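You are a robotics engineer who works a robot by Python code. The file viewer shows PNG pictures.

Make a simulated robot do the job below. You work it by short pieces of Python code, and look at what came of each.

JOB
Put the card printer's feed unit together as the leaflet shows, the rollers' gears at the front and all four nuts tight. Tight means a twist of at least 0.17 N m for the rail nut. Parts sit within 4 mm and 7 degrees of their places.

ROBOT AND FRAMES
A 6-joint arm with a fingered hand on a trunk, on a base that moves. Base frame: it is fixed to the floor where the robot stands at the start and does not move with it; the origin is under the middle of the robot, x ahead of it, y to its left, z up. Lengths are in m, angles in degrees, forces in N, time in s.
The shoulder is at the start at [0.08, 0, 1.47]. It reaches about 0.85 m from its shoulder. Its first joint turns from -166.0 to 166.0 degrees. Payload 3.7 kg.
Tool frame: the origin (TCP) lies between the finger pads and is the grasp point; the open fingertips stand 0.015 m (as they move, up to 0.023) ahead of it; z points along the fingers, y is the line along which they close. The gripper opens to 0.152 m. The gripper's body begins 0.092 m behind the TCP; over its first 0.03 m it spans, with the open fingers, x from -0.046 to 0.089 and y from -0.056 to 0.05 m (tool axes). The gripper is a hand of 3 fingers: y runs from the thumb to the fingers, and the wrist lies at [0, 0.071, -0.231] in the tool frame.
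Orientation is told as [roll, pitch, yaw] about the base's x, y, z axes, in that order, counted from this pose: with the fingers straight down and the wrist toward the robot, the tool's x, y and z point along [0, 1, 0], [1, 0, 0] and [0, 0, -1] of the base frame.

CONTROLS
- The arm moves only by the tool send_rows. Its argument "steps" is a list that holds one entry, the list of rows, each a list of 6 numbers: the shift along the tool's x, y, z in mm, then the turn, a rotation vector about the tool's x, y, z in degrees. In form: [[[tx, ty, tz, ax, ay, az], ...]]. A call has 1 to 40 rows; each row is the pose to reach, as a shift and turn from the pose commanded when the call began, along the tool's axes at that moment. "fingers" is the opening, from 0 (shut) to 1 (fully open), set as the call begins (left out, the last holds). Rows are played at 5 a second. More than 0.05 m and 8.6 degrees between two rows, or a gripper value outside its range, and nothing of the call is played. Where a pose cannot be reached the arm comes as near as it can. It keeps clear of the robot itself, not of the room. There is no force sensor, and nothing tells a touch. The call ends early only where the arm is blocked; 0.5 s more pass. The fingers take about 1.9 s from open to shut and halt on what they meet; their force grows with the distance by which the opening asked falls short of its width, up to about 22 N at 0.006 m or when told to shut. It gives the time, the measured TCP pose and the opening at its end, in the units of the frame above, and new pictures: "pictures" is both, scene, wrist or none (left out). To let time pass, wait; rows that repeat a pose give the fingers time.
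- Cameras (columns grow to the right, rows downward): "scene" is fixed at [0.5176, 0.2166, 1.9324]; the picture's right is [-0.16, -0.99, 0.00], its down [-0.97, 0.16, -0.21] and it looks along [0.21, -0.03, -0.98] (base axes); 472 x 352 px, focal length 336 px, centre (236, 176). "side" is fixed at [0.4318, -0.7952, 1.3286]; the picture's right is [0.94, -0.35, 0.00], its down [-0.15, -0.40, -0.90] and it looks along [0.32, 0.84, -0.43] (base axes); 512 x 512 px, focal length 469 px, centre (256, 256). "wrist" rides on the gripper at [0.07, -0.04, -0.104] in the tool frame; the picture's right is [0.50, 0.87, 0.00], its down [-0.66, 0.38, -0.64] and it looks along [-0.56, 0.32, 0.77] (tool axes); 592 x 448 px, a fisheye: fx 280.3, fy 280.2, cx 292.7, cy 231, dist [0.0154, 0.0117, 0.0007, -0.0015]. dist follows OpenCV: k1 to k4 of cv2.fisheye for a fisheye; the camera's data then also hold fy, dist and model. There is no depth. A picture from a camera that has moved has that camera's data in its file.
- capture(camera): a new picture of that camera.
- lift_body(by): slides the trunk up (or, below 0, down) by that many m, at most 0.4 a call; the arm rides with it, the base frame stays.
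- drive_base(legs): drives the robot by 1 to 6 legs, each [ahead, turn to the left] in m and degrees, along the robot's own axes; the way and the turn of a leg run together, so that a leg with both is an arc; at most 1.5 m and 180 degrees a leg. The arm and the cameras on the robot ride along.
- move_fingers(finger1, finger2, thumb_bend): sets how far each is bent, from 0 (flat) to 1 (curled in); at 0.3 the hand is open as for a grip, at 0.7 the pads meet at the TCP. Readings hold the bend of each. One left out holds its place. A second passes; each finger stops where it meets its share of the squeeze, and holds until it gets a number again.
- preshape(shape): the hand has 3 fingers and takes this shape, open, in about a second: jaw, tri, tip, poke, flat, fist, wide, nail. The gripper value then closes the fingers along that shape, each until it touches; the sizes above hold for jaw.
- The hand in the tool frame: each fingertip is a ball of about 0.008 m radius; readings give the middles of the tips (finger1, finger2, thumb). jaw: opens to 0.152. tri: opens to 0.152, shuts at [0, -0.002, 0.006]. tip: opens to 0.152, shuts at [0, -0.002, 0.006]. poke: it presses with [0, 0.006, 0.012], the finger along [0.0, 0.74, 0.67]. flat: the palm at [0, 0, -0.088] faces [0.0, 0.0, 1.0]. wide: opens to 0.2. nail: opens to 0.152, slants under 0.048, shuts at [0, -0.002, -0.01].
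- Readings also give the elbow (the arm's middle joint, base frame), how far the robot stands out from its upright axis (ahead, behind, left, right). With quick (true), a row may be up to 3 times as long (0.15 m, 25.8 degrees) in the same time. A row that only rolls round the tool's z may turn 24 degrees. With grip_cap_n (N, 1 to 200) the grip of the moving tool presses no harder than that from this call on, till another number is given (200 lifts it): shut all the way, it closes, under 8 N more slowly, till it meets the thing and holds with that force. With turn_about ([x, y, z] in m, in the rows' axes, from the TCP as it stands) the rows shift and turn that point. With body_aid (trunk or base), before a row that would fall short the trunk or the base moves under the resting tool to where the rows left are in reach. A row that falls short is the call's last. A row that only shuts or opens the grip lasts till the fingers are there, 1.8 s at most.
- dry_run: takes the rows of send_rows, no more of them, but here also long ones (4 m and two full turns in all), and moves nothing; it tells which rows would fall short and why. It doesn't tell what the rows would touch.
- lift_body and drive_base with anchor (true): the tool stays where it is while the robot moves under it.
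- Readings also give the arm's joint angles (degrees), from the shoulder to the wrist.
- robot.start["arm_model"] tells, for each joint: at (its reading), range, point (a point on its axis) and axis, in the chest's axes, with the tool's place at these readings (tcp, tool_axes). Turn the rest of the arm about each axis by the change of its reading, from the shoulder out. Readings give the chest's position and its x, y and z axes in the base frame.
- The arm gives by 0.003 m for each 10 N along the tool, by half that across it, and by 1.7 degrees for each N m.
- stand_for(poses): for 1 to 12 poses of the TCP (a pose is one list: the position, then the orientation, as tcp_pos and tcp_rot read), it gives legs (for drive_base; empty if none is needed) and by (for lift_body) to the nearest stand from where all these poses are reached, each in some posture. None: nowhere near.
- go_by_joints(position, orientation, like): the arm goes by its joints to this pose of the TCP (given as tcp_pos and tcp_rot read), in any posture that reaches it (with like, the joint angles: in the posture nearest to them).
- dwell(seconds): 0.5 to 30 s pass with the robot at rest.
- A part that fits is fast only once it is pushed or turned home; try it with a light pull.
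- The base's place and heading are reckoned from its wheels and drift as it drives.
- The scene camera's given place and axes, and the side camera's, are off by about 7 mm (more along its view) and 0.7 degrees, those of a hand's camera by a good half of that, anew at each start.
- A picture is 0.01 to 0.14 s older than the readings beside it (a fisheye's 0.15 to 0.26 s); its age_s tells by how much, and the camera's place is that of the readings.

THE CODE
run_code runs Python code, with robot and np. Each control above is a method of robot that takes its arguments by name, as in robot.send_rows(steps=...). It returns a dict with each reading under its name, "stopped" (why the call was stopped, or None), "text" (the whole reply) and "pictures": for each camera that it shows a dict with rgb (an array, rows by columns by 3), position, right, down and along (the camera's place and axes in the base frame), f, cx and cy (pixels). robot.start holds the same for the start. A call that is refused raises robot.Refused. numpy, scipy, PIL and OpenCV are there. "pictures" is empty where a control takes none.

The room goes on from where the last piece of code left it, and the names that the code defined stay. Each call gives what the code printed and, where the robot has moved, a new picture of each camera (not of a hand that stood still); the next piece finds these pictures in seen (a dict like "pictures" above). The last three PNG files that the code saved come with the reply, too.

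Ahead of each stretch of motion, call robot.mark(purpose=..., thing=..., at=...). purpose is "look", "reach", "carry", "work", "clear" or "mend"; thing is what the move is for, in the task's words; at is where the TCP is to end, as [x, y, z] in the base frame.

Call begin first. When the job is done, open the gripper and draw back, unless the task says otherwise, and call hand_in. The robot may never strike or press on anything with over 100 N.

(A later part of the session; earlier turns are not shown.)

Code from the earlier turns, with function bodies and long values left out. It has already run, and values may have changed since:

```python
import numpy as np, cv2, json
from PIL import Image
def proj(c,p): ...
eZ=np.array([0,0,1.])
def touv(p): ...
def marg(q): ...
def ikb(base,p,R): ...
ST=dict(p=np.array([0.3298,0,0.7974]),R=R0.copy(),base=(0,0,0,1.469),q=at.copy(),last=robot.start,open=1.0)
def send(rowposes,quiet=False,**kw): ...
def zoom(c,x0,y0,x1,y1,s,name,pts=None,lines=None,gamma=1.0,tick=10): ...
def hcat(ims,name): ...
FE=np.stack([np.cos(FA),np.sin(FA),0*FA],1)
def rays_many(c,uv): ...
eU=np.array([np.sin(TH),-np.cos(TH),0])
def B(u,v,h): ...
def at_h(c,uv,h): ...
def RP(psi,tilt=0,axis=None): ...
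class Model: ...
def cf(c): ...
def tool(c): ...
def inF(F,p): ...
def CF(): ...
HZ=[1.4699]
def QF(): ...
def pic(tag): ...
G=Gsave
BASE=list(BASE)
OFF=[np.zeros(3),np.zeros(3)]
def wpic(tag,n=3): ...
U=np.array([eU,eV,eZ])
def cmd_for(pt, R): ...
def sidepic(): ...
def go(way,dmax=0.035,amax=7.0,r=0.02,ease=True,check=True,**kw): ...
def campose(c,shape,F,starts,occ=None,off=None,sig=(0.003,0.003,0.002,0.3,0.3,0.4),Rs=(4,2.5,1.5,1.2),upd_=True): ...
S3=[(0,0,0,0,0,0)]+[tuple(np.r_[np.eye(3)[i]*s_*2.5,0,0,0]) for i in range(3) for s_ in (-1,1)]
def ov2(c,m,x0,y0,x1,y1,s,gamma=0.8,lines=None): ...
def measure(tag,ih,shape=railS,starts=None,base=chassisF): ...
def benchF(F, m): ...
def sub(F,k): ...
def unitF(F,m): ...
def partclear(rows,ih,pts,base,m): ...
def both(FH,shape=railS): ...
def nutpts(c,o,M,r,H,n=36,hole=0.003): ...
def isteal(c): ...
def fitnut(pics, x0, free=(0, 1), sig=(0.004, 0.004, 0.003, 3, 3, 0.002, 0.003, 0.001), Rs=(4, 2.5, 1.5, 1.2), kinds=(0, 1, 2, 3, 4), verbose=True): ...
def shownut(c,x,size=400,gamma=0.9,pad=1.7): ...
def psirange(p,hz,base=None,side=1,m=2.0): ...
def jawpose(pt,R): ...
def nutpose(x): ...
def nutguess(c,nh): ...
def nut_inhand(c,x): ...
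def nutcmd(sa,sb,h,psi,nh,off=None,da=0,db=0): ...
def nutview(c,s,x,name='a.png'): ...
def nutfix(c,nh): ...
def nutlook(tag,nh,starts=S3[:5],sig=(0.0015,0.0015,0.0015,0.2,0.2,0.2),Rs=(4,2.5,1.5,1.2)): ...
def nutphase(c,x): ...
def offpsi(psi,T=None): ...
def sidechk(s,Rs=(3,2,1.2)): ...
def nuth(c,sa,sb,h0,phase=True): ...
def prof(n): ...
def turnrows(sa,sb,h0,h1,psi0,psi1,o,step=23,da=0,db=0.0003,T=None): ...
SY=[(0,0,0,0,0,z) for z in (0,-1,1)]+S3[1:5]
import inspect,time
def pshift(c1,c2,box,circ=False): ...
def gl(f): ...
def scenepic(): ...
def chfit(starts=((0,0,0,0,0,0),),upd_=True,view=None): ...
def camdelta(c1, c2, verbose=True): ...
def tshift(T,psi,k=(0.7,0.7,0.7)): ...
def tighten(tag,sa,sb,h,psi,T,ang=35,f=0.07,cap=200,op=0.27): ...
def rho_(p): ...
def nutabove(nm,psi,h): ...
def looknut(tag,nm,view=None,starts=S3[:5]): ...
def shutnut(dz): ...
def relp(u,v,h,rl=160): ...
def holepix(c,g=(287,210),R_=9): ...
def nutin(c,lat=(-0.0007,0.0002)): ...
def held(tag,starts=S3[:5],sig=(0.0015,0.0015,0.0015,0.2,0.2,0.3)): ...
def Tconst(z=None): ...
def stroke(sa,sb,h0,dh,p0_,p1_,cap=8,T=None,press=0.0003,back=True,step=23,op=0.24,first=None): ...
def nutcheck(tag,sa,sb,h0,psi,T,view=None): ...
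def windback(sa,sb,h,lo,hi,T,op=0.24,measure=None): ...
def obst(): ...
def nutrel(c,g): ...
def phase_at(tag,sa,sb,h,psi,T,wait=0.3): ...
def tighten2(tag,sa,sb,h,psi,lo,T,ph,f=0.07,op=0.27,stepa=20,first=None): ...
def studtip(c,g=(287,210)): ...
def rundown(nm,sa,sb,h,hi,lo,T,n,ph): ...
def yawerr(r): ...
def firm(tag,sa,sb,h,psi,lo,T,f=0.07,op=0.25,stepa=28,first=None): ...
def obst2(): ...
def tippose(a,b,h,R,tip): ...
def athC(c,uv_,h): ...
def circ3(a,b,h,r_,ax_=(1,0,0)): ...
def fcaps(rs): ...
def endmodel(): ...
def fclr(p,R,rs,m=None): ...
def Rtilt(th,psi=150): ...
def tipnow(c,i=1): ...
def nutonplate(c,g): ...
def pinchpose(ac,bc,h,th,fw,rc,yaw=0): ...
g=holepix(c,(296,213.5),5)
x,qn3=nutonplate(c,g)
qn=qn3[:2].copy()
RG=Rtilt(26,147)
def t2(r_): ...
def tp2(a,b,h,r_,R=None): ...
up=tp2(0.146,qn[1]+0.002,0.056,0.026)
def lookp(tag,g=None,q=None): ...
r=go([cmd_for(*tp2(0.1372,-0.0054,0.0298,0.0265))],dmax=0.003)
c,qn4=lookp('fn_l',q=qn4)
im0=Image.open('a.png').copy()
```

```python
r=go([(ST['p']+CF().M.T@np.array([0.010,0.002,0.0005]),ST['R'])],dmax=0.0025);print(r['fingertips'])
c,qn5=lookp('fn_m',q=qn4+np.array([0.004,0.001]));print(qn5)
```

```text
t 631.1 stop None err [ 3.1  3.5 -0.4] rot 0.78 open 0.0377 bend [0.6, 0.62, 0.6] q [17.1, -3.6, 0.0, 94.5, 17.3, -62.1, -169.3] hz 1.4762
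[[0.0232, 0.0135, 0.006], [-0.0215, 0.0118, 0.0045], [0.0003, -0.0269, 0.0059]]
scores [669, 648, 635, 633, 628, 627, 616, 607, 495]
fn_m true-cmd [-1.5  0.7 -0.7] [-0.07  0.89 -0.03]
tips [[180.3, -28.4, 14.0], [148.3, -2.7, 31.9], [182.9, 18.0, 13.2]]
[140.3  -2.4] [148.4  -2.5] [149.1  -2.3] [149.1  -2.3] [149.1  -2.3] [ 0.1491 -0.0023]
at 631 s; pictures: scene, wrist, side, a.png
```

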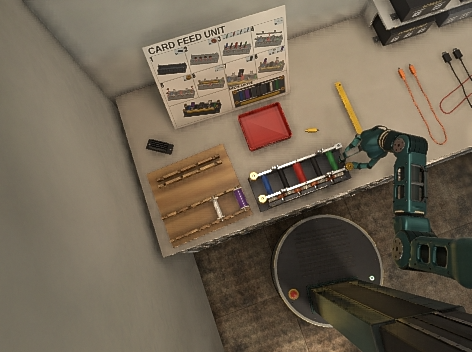

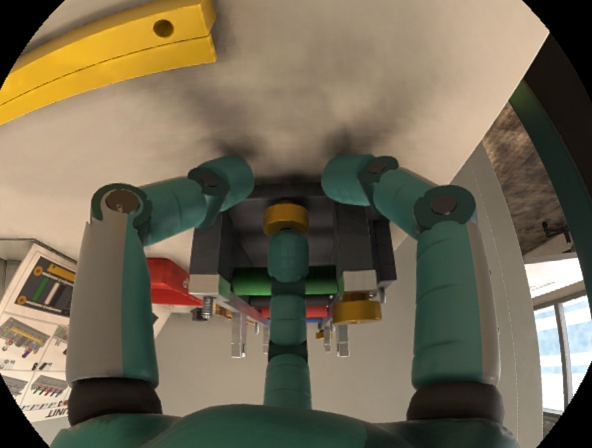

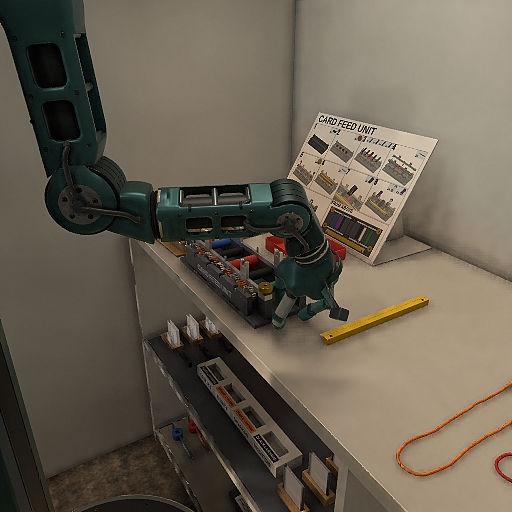

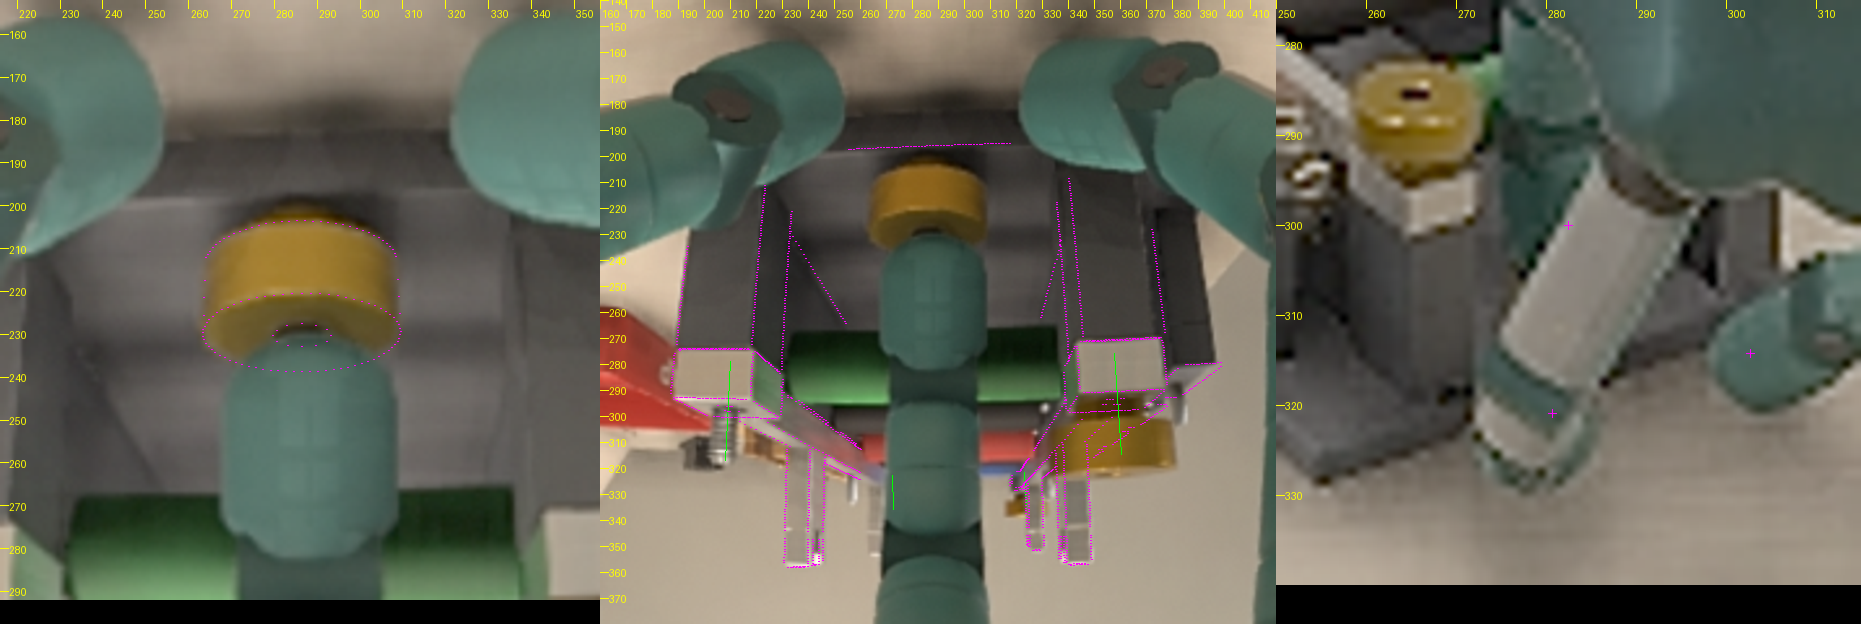

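```python
r=go([(ST['p']+CF().M.T@np.array([0.0048,0.0008,0.0002]),ST['R'])],dmax=0.002);print(r['fingertips'])
r=go([(ST['p']+CF().M.T@np.array([-0.001,0,0.004]),ST['R']),(ST['p']+CF().M.T@np.array([-0.012,0,0.004]),ST['R'])],dmax=0.004,r=0.002);print(r['fingertips'])
c,qn5=lookp('fn_n',q=qn5+np.array([0.0045,0.001]));print(qn5)
```

```text
t 632.6 stop None err [1.2 3.1 0.2] rot 0.72 open 0.0371 bend [0.6, 0.6, 0.6] q [18.0, -3.1, 0.0, 93.9, 17.6, -62.4, -170.3] hz 1.4762
[[0.0232, 0.0135, 0.006], [-0.0237, 0.0139, 0.0072], [0.0003, -0.0269, 0.0059]]
t 634.0 stop None err [ 1.8  0.9 -2.6] rot 0.26 open 0.0379 bend [0.6, 0.61, 0.6] q [15.6, -4.1, 0.0, 95.6, 15.9, -62.3, -167.4] hz 1.4762
[[0.0232, 0.0135, 0.006], [-0.0228, 0.013, 0.0065], [0.0003, -0.0269, 0.0059]]
scores [643, 432, 418, 391, 378, 369, 367, 347, 307]
fn_n true-cmd [ 0.6  0.4 -3.4] [-0.41  0.61  0.09]
tips [[175.3, -28.0, 15.8], [140.7, -2.6, 32.3], [177.8, 18.4, 14.6]]
[151.   -1.9] [151.   -1.8] [151.4  -2. ] [152.1  -2. ] [156.   -2.1] [ 0.1514 -0.002 ]
at 634 s; pictures: scene, wrist, side, a.png
```

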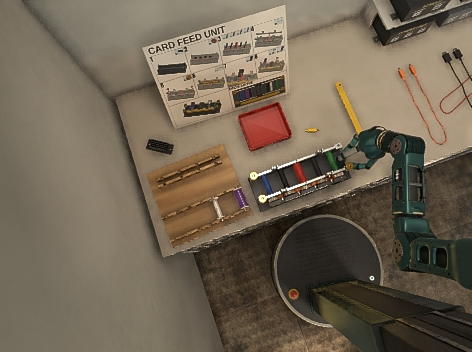

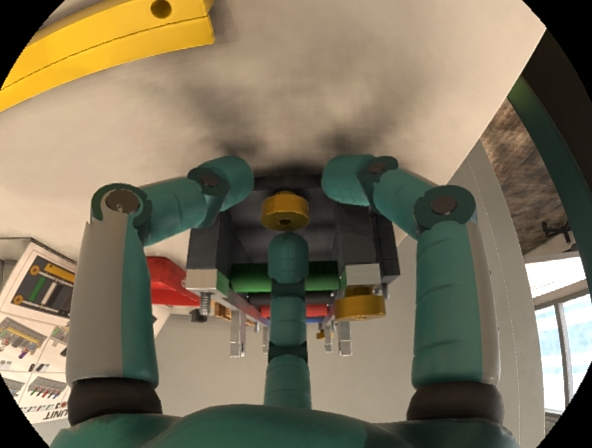

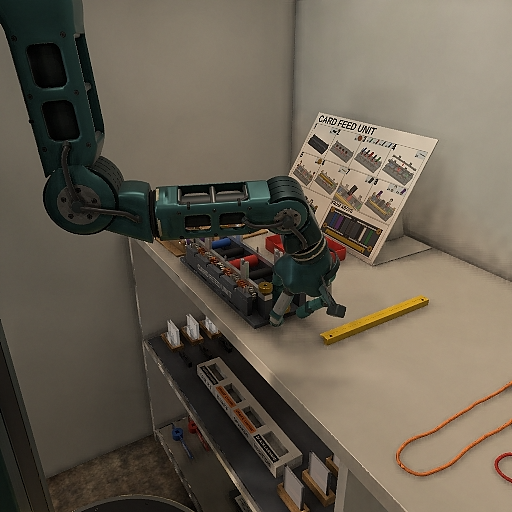

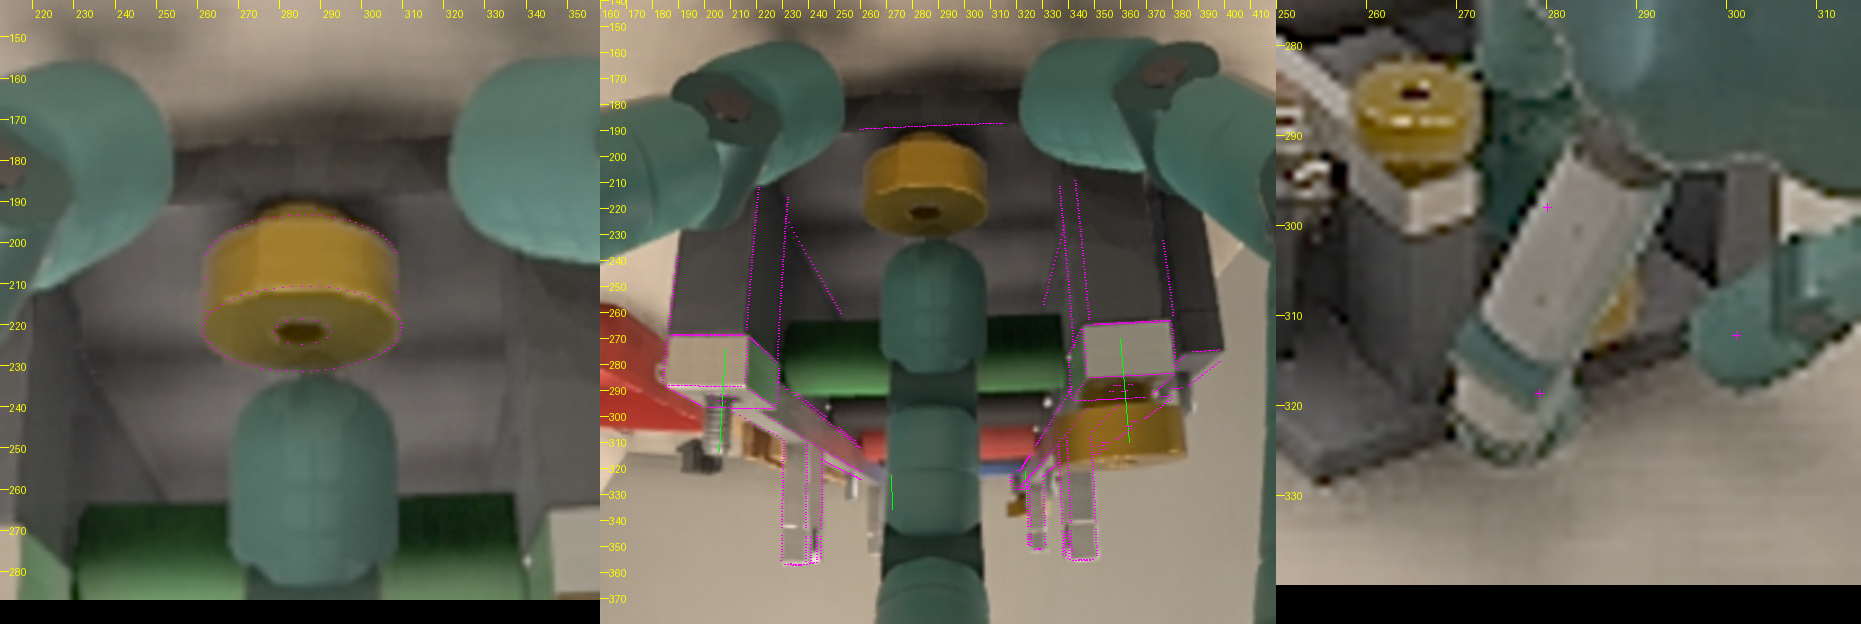

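```python
OFF[0]=np.array([0.2,0.4,-2.8])@U/1000;OFF[1]=np.radians(np.array([-0.4,0.55,0.05])@U)
r=go([cmd_for(*tp2(0.1345,-0.0020,0.0320,0.0263)),cmd_for(*tp2(0.1335,-0.0020,0.0283,0.0263)),cmd_for(*tp2(0.1385,-0.0016,0.0279,0.0263))],dmax=0.0025,r=0.0015);print(r['fingertips'])
c,qn6=lookp('fn_o',q=qn5+np.array([0.004,0.0]));print(qn6)
```

```text
t 635.7 stop None err [ 1.5  3.2 -1.5] rot 0.53 open 0.0374 bend [0.6, 0.6, 0.6] q [15.1, -4.0, 0.0, 94.5, 15.9, -61.2, -167.2] hz 1.4762
[[0.0232, 0.0135, 0.006], [-0.0239, 0.014, 0.0073], [0.0003, -0.0269, 0.0059]]
scores [644, 642, 642, 642, 639, 639, 609, 590, 501]
fn_o true-cmd [-0.6 -0.1 -2.4] [-0.4   0.73  0.09]
tips [[172.2, -27.4, 11.5], [135.9, -2.2, 27.9], [174.7, 18.9, 10.4]]
[152.1  -1.6] [152.1  -1.6] [153.2  -1.7] [156.5  -1.8] [159.1  -1.7] [ 0.1532 -0.0017]
at 636 s; pictures: scene, wrist, side, a.png
```

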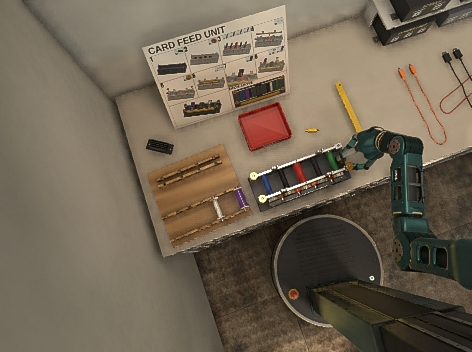

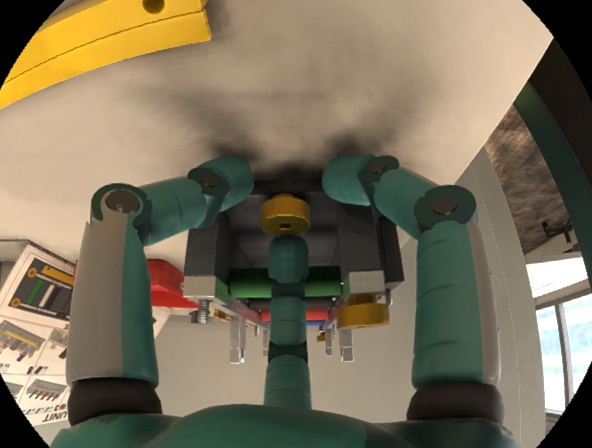

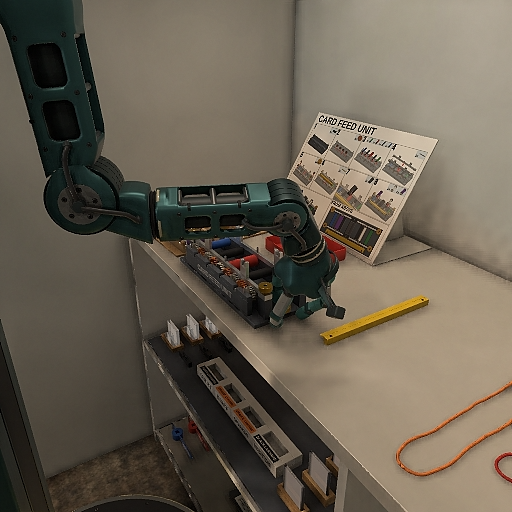

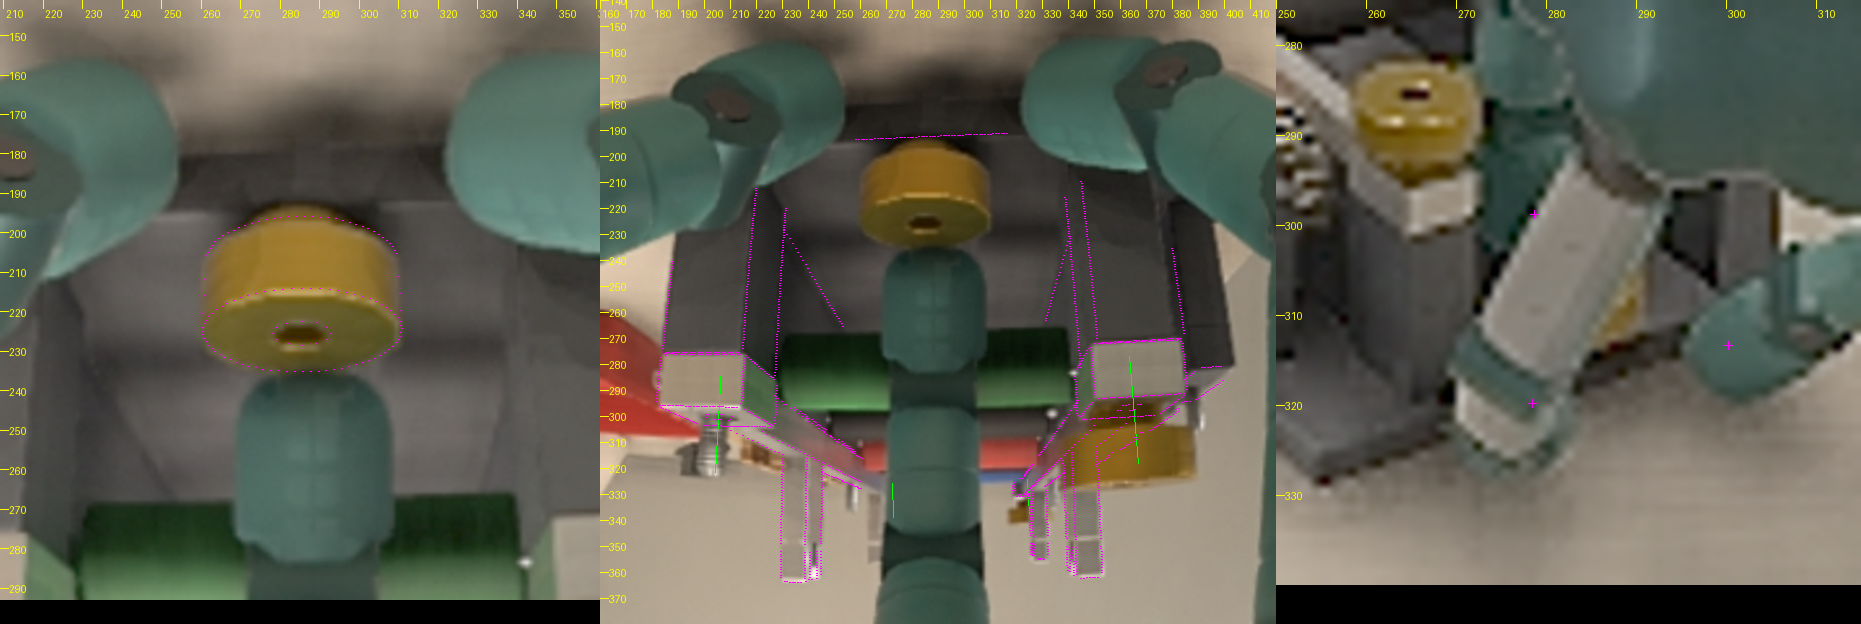

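```python
robot.mark(purpose="mend",thing="fallen fourth rail nut, grip it at the plate's edge",at=[float(v) for v in CF()(0.160,-0.002,0.024)])
p_=ST['p']+CF().M.T@np.array([-0.0007,0.0012,0.0012]);r=send([(p_,ST['R'])]*3,fingers=0.185,grip_cap_n=6);print(r['fingertips'])
c,qn7=lookp('fn_p',q=qn6+np.array([0.0035,0.0]));print(qn7)
```

```text
t 637.1 stop None err [ 1.7  2.1 -1.9] rot 0.53 open 0.0302 bend [0.66, 0.65, 0.62] q [15.0, -3.9, 0.0, 94.5, 15.8, -61.2, -167.1] hz 1.4762
[[0.0148, 0.0079, 0.0037], [-0.0169, 0.0099, 0.0045], [-0.0007, -0.02, 0.0051]]
scores [634, 632, 631, 630, 629, 628, 623, 565, 400]
fn_p true-cmd [ 0.  -0.2 -3.2] [-0.28  0.66  0.07]
tips [[169.5, -17.1, 15.6], [144.3, -1.5, 27.1], [170.8, 14.8, 13.5]]
[151.3  -0.4] [151.7  -1.1] [159.8  -0.7] [160.4  -0.7] [160.6  -0.9] [ 0.1598 -0.0007]
at 637 s; pictures: scene, wrist, side, a.png
```

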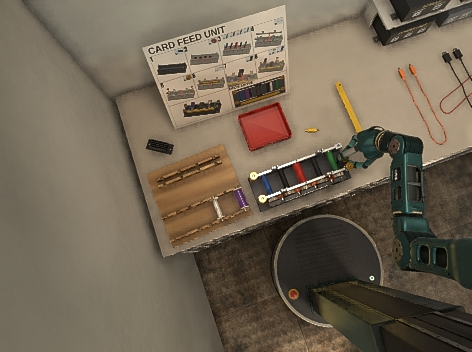

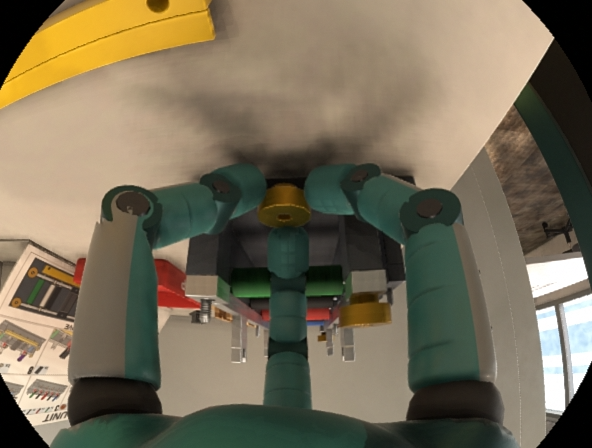

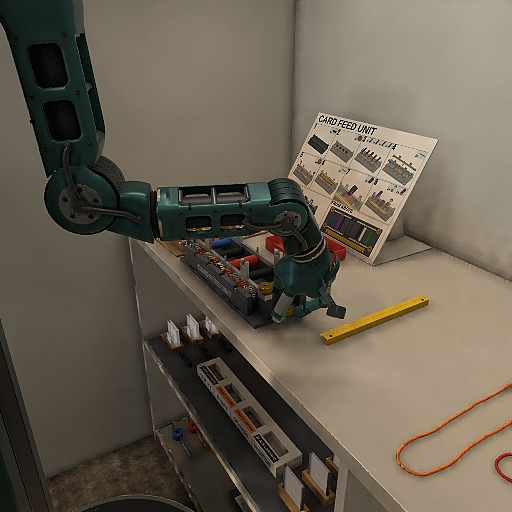

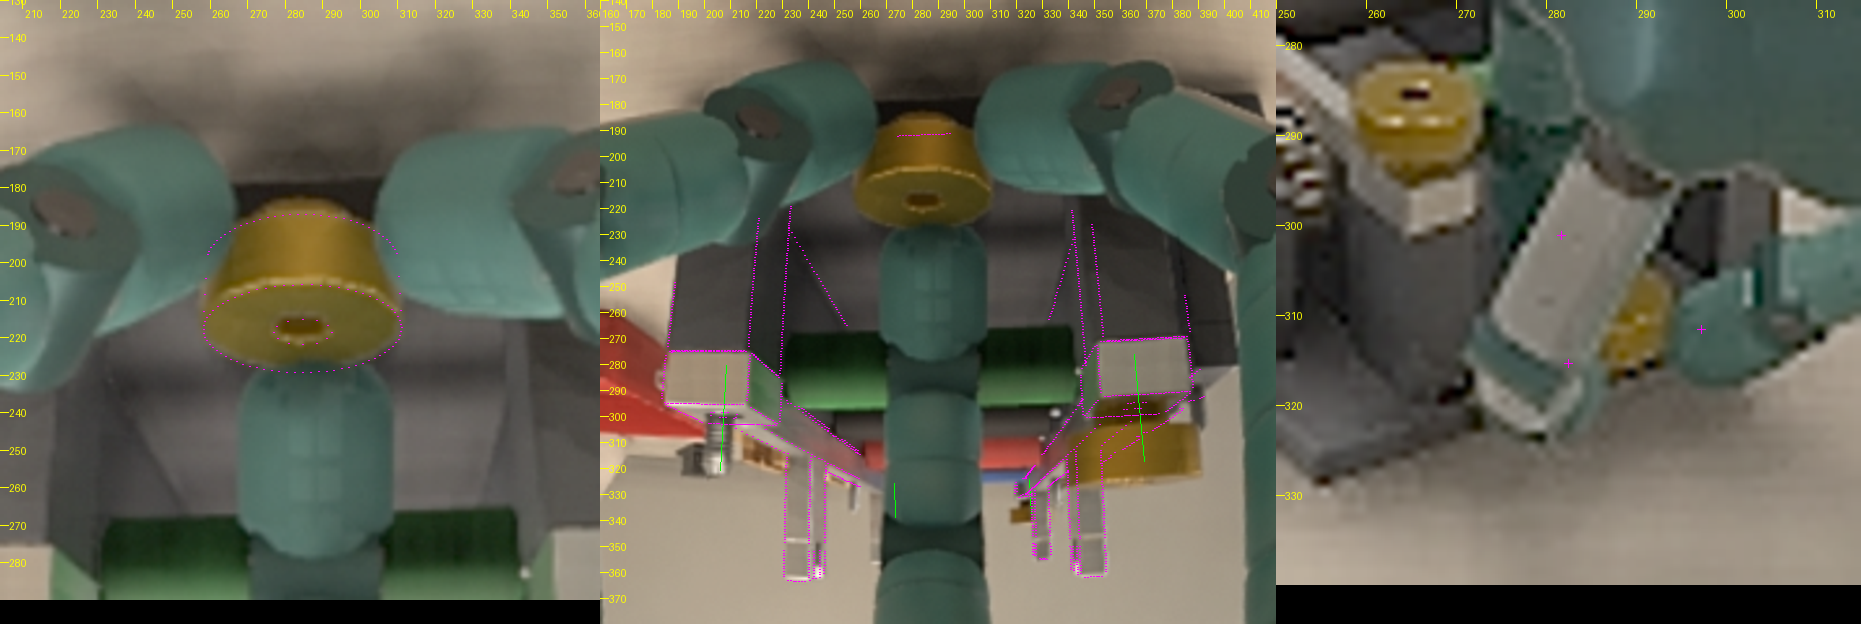

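```python
r=send([(ST['p'],ST['R'])]*5,fingers=0.07,grip_cap_n=6);print(r['fingertips'])
c,qn8=lookp('fn_q',q=qn7);print(qn8)
```

```text
t 638.3 stop None err [ 1.7  2.  -1.6] rot 0.53 open 0.028 bend [0.66, 0.65, 0.63] q [15.0, -3.9, 0.0, 94.5, 15.8, -61.3, -167.1] hz 1.4762
[[0.0154, 0.0089, 0.0052], [-0.0169, 0.0091, 0.0046], [-0.0007, -0.02, 0.0051]]
scores [623, 623, 623, 619, 616, 599, 577, 565, 461]
fn_q true-cmd [ 0.5 -0.3 -2.9] [-0.37  0.61  0.05]
tips [[169.3, -18.4, 14.6], [145.2, -1.0, 27.1], [171.4, 14.6, 13.8]]
[156.7  -0.1] [160.7  -0.7] [160.8  -0.6] [162.2  -0.5] [162.7  -0.8] [ 0.1608 -0.0006]
at 638 s; pictures: scene, wrist, side, a.png
```

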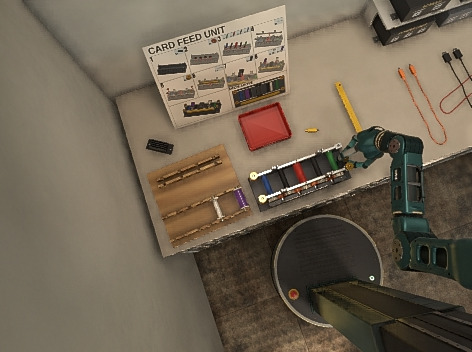

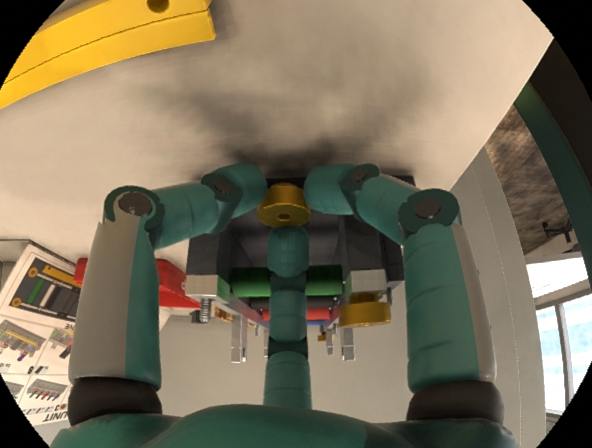

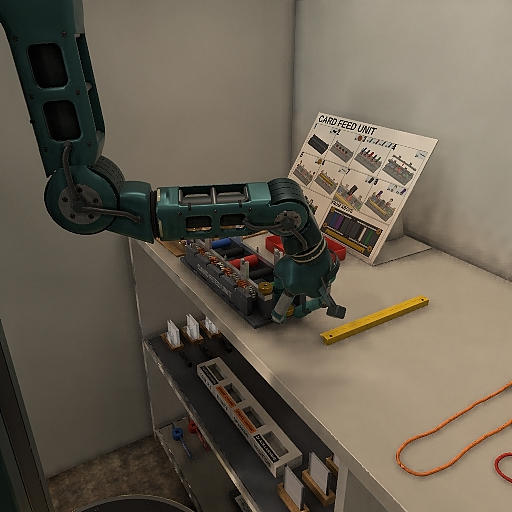

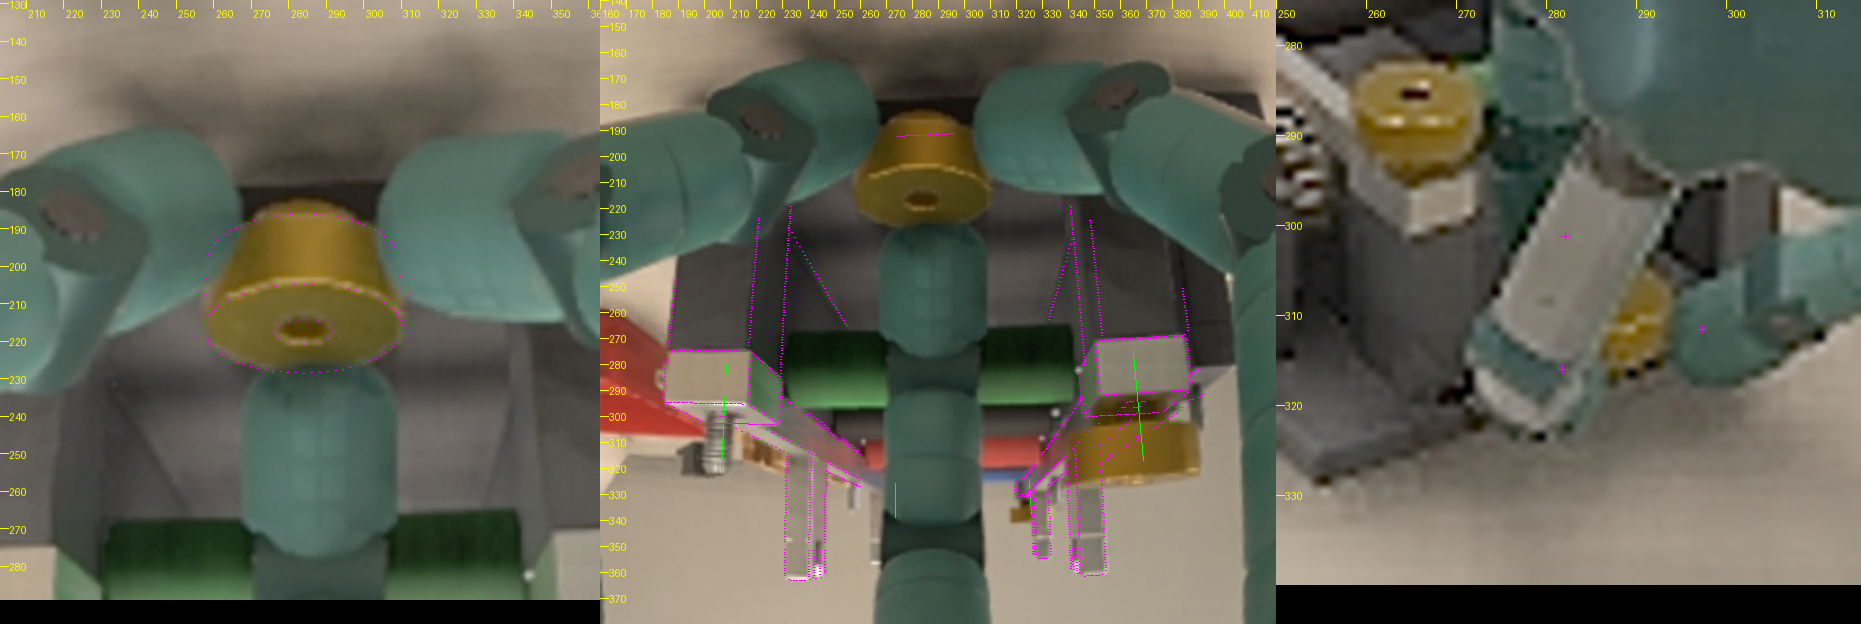

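```python
p_,R_=tool(c);nO=R_.T@(CF()(0.1608,-0.0007,0.0133)-p_);nA=R_.T@eZ;print((nO*1000).round(1),nA.round(2))
def nutT(a,b,h,th,psi_=143): R=Rtilt(th,psi_);return CF()(a,b,h)-R@nO,R
for a_,b_ in ((0.205,-0.015),(0.21,-0.02),(0.215,-0.025)):
    print(a_,b_,fclr(*nutT(a_,b_,0.003,17),[0.026]*3),fclr(CF()(a_,b_,0.0133),RP(143),[0.027]*3),round(marg(ikb((*BASE[:3],HZ[0]),*nutT(a_,b_,0.003,17))),1))
robot.mark(purpose="mend",thing="fallen fourth rail nut, set it on the bench",at=[float(v) for v in nutT(0.208,-0.018,0.002,17)[0]])
r=go([cmd_for(*nutT(0.1625,-0.0007,0.0150,26,147)),cmd_for(*nutT(0.180,-0.004,0.0150,24,146)),cmd_for(*nutT(0.203,-0.014,0.0085,18,143))],dmax=0.005,amax=2,r=0.004);print(r['fingertips'])
time.sleep(0.5);c=wpic('fn_r');campose(c,benchF,CF(),S3+SY[1:3],sig=(0.0015,0.0015,0.0015,0.25,0.25,0.3));print('tips',[tipnow(c,i).round(1).tolist() for i in range(3)]);s=sidepic()
hcat([zoom(pic('fn_q'),235,150,345,250,5.5,None,gamma=0.6),zoom(c,235,150,345,250,5.5,None,gamma=0.6),zoom(s,265,300,335,365,9,None,gamma=0.6)],'a.png')
```

```text
[-0.2 -2.1 10.2] [-0.37  0.24 -0.9 ]
0.205 -0.015 [-0.2, 9.1, -1.9] [3.0, 3.0, 3.0] 6.3
0.21 -0.02 [-0.2, 9.5, -3.3] [3.0, 2.3, 3.0] 4.6
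0.215 -0.025 [-0.2, 10.9, -2.0] [3.0, -0.0, 2.5] 2.8
t 640.8 stop None err [ 1.8  2.5 -1. ] rot 0.56 open 0.0107 bend [0.67, 0.68, 0.67] q [16.7, -5.2, 0.0, 96.8, 6.9, -60.0, -165.2] hz 1.4762
[[0.011, 0.0073, 0.0059], [-0.0111, 0.0064, 0.0056], [0.0, -0.0142, 0.0059]]
scores [686, 685, 684, 684, 678, 657, 650, 640, 497]
fn_r true-cmd [ 0.4 -0.9 -1.4] [-0.42  0.84 -0.15]
tips [[207.2, -28.8, 13.1], [191.1, -14.7, 18.7], [211.2, -5.0, 11.8]]
at 641 s; pictures: scene, wrist, side, a.png
```

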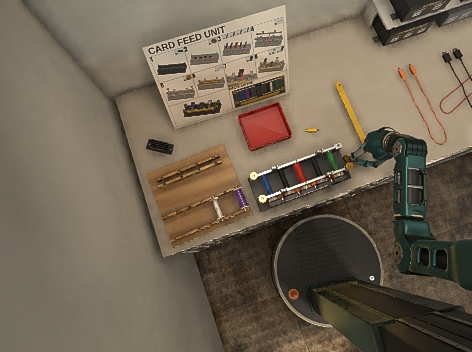

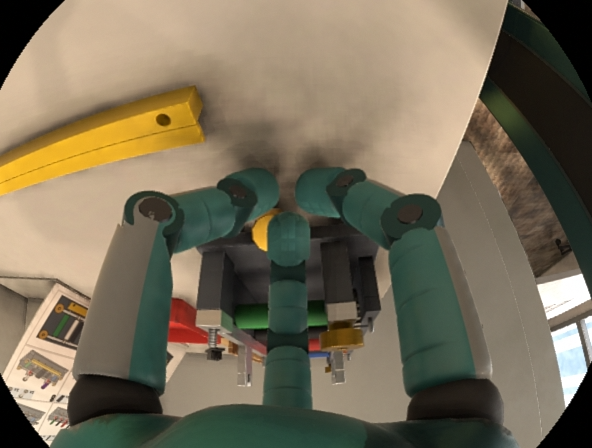

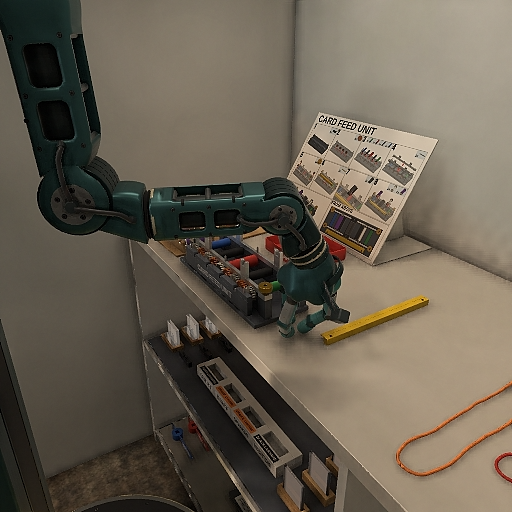

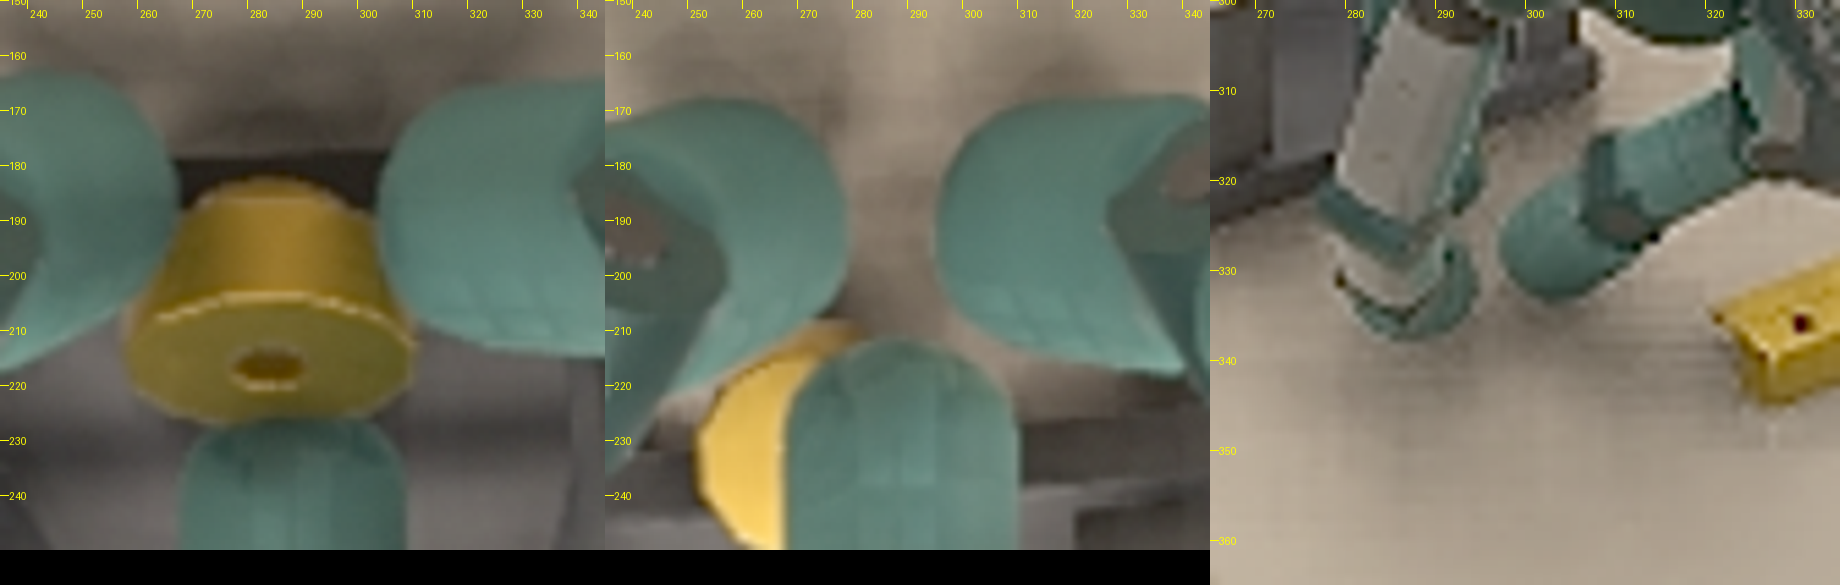

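```python
robot.mark(purpose="mend",thing="fallen fourth rail nut",at=[float(v) for v in CF()(0.21,-0.012,0.055)])
RU=RP(146+G['cth'])
r=go([cmd_for(CF()(0.212,-0.016,0.040),Rtilt(13,144)),cmd_for(CF()(0.215,-0.010,0.052),RU)],dmax=0.008,amax=4,r=0.008)
r=send([(ST['p'],ST['R'])],fingers=0.40)
time.sleep(0.5);c=wpic('fn_s');campose(c,benchF,CF(),S3+SY[1:3],sig=(0.0015,0.0015,0.0015,0.25,0.25,0.3));print('tips',[tipnow(c,i).round(1).tolist() for i in range(3)]);s=sidepic();sc=scenepic()
hcat([zoom(c,235,170,335,270,6,None,gamma=0.6),zoom(s,260,290,325,355,9,None,gamma=0.6),zoom(sc,325,135,370,185,12,None,gamma=0.6)],'a.png')
```

```text
t 642.9 stop None err [ 2.7  2.3 -2. ] rot 0.51 open 0.0107 bend [0.67, 0.68, 0.67] q [3.7, -8.1, 0.0, 106.0, -15.8, -60.4, -155.6] hz 1.4763
t 643.9 stop None err [ 2.7  2.3 -1.9] rot 0.58 open 0.0609 bend [0.54, 0.54, 0.54] q [3.7, -8.1, 0.0, 106.0, -15.7, -60.4, -155.6] hz 1.4763
scores [636, 624, 621, 619, 613, 603, 581, 520, 513]
fn_s true-cmd [-0.1  0.4 -3.9] [-0.72  0.94  0.03]
tips [[230.8, -43.0, 43.7], [176.5, -6.0, 43.8], [236.0, 23.7, 43.6]]
at 644 s; pictures: scene, wrist, side, a.png
```

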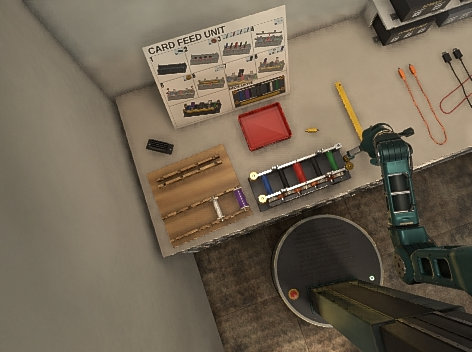

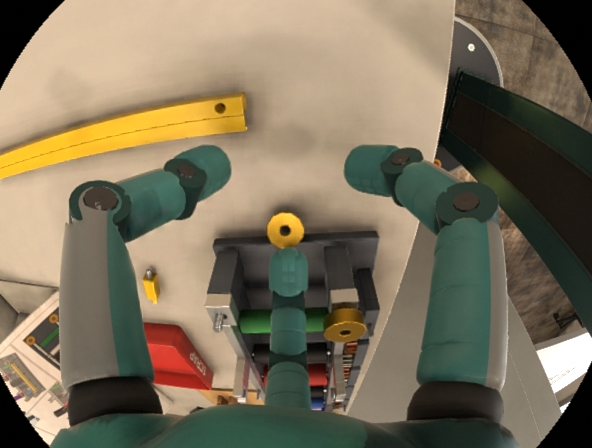

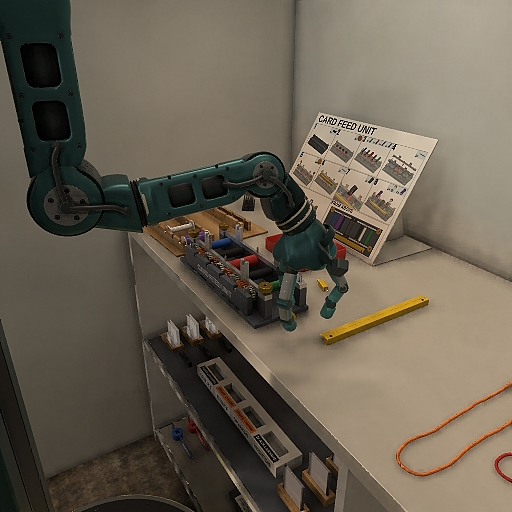

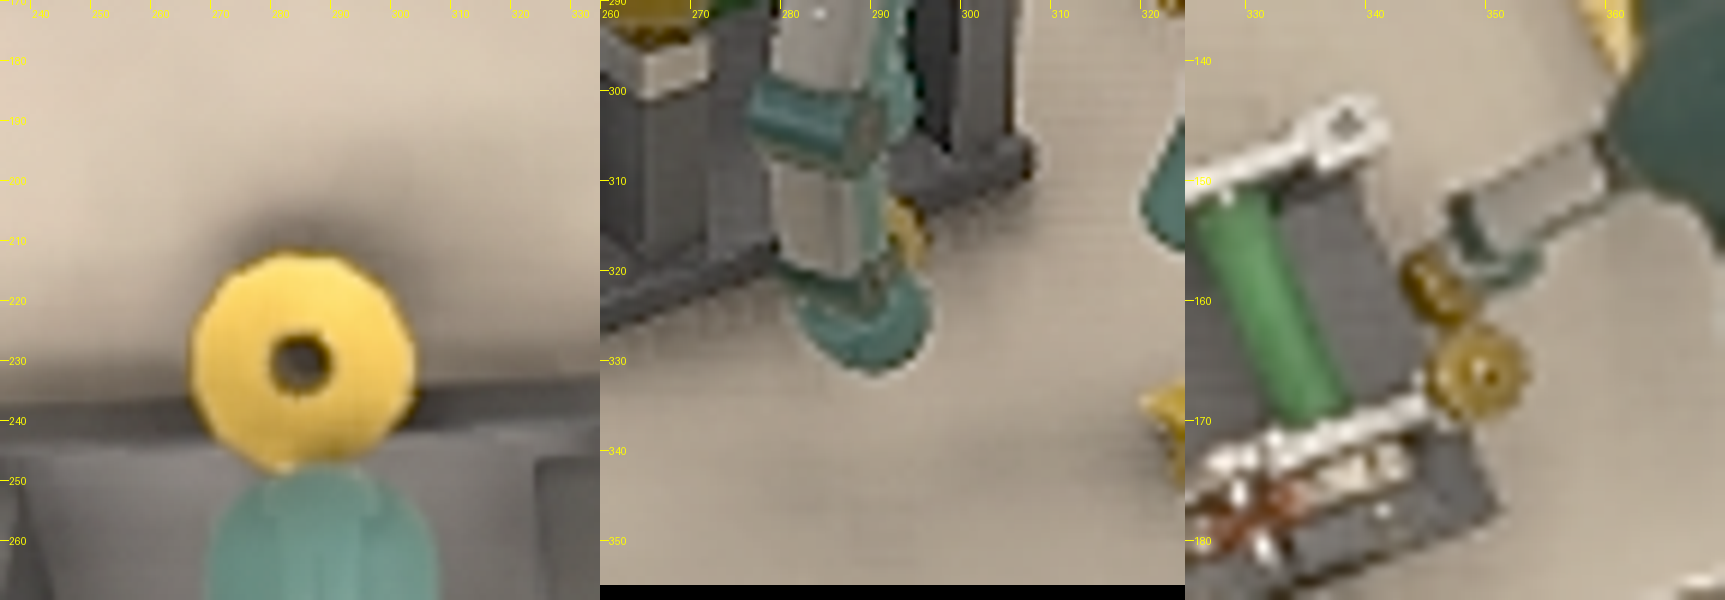

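```python
def nutlean(c,g,tl=47,extra=()):
    X=at_h(cf(c),g,G['bz']+0.012*np.sin(np.radians(tl))+0.0093*np.cos(np.radians(tl)));ax_=np.array([np.sin(np.radians(tl)),0,np.cos(np.radians(tl))]);o=X-0.0093*ax_
    x=fitnut([c,*extra],[*o,0,tl],free=(0,1,3,4),sig=(0.003,0.003,0.0003,10,6,0,0,0),Rs=(2.5,1.5,1.2));F_=nutpose(x);print('origin',(inF(CF(),F_.o)*1000).round(1),'axis',(CF().M@F_.M[2]).round(2),'top',(inF(CF(),F_.o+0.0093*F_.M[2])*1000).round(1));return x
x=nutlean(c,(285,230.5));x2=nutlean(c,(285,230.5),extra=(sc,));cc_=cf(c);print('view',(CF().M@rays_many(cc_,np.array([[285,230.5]]))[0]).round(2))
hcat([shownut(c,x,600,pad=2,gamma=0.7),shownut(sc,x,600,pad=2.5,gamma=0.7),shownut(s,x,600,pad=2.5,gamma=0.7)],'a.png')
```

```text
nut [166.68  -0.94   3.78  -1.78  46.45  12.     9.3    3.5 ] [63]
origin [166.2  -3.5   4.7] axis [0.72 0.02 0.69] top [172.9  -3.4  11.1]
nut [167.41  -0.97   3.78  -1.49  42.39  12.     9.3    3.5 ] [63, 59]
origin [166.9  -3.6   4.7] axis [0.67 0.01 0.74] top [173.2  -3.5  11.6]
view [-0.64  0.07 -0.76]
at 644 s; pictures: a.png
```

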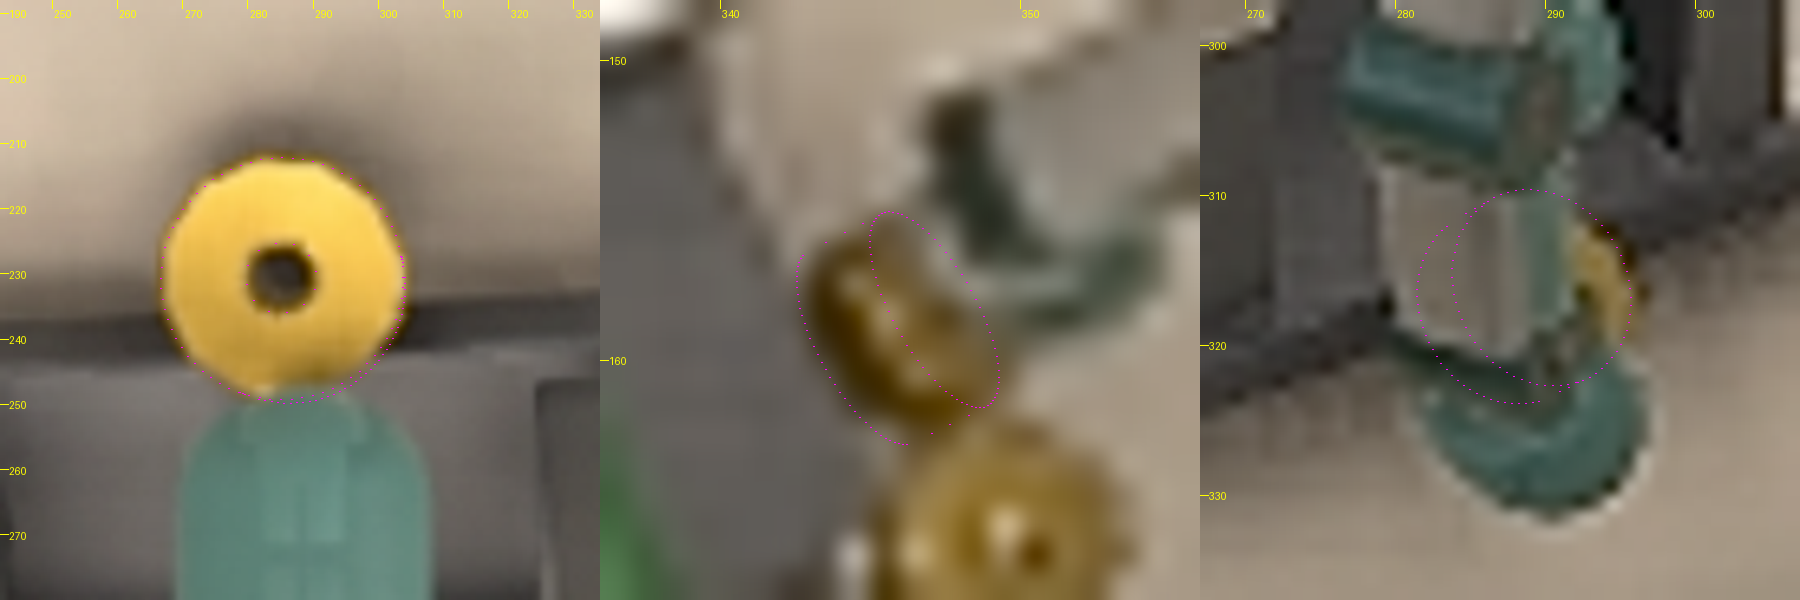

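```python
OFF[0]=np.array([0.0,0.3,-3.0])@U/1000;OFF[1]=np.radians(np.array([-0.7,0.8,0.0])@U)
RU=RP(148+G['cth']);r2_=0.030
print(fclr(*tp2(0.149,-0.0035,0.0200,r2_,RU),[r2_]*3),fclr(*tp2(0.172,-0.004,0.0200,r2_,RU),[r2_]*3))
r=go([cmd_for(*tp2(0.150,-0.0035,0.038,r2_,RU)),cmd_for(*tp2(0.1485,-0.0035,0.0205,r2_,RU))],dmax=0.007,r=0.006,fingers=0.29);time.sleep(0.5)
c=wpic('fn_t');campose(c,benchF,CF(),S3+SY[1:3],sig=(0.0015,0.0015,0.0015,0.25,0.25,0.3));print('tips',[tipnow(c,i).round(1).tolist() for i in range(3)])
g=holepix(c,holepix(c,proj(cf(c),np.array([CF()(0.173,-0.0035,0.0113)]))[0],8),6);x=nutlean(c,g,44);s=sidepic()
hcat([shownut(c,x,600,pad=2.4,gamma=0.7),shownut(s,x,600,pad=3.5,gamma=0.7)],'a.png')
```

```text
[15.8, 1.8, 15.8] [15.8, 7.6, 15.8]
t 645.9 stop None err [ 1.6  1.7 -0.9] rot 0.6 open 0.045 bend [0.59, 0.59, 0.58] q [-4.5, -8.4, 0.0, 101.2, -21.3, -57.6, -146.3] hz 1.4764
scores [664, 664, 664, 664, 664, 663, 655, 632, 372]
fn_t true-cmd [-0.4 -0.5 -2.8] [-0.73  0.54 -0.47]
tips [[192.7, -31.7, 21.6], [148.1, -4.2, 20.3], [193.8, 20.1, 20.5]]
nut [167.53  -1.22   3.34  -3.6   39.24  12.     9.3    3.5 ] [70]
origin [167.   -3.8   4.3] axis [0.63 0.05 0.77] top [172.9  -3.4  11.5]
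at 646 s; pictures: scene, wrist, side, a.png
```

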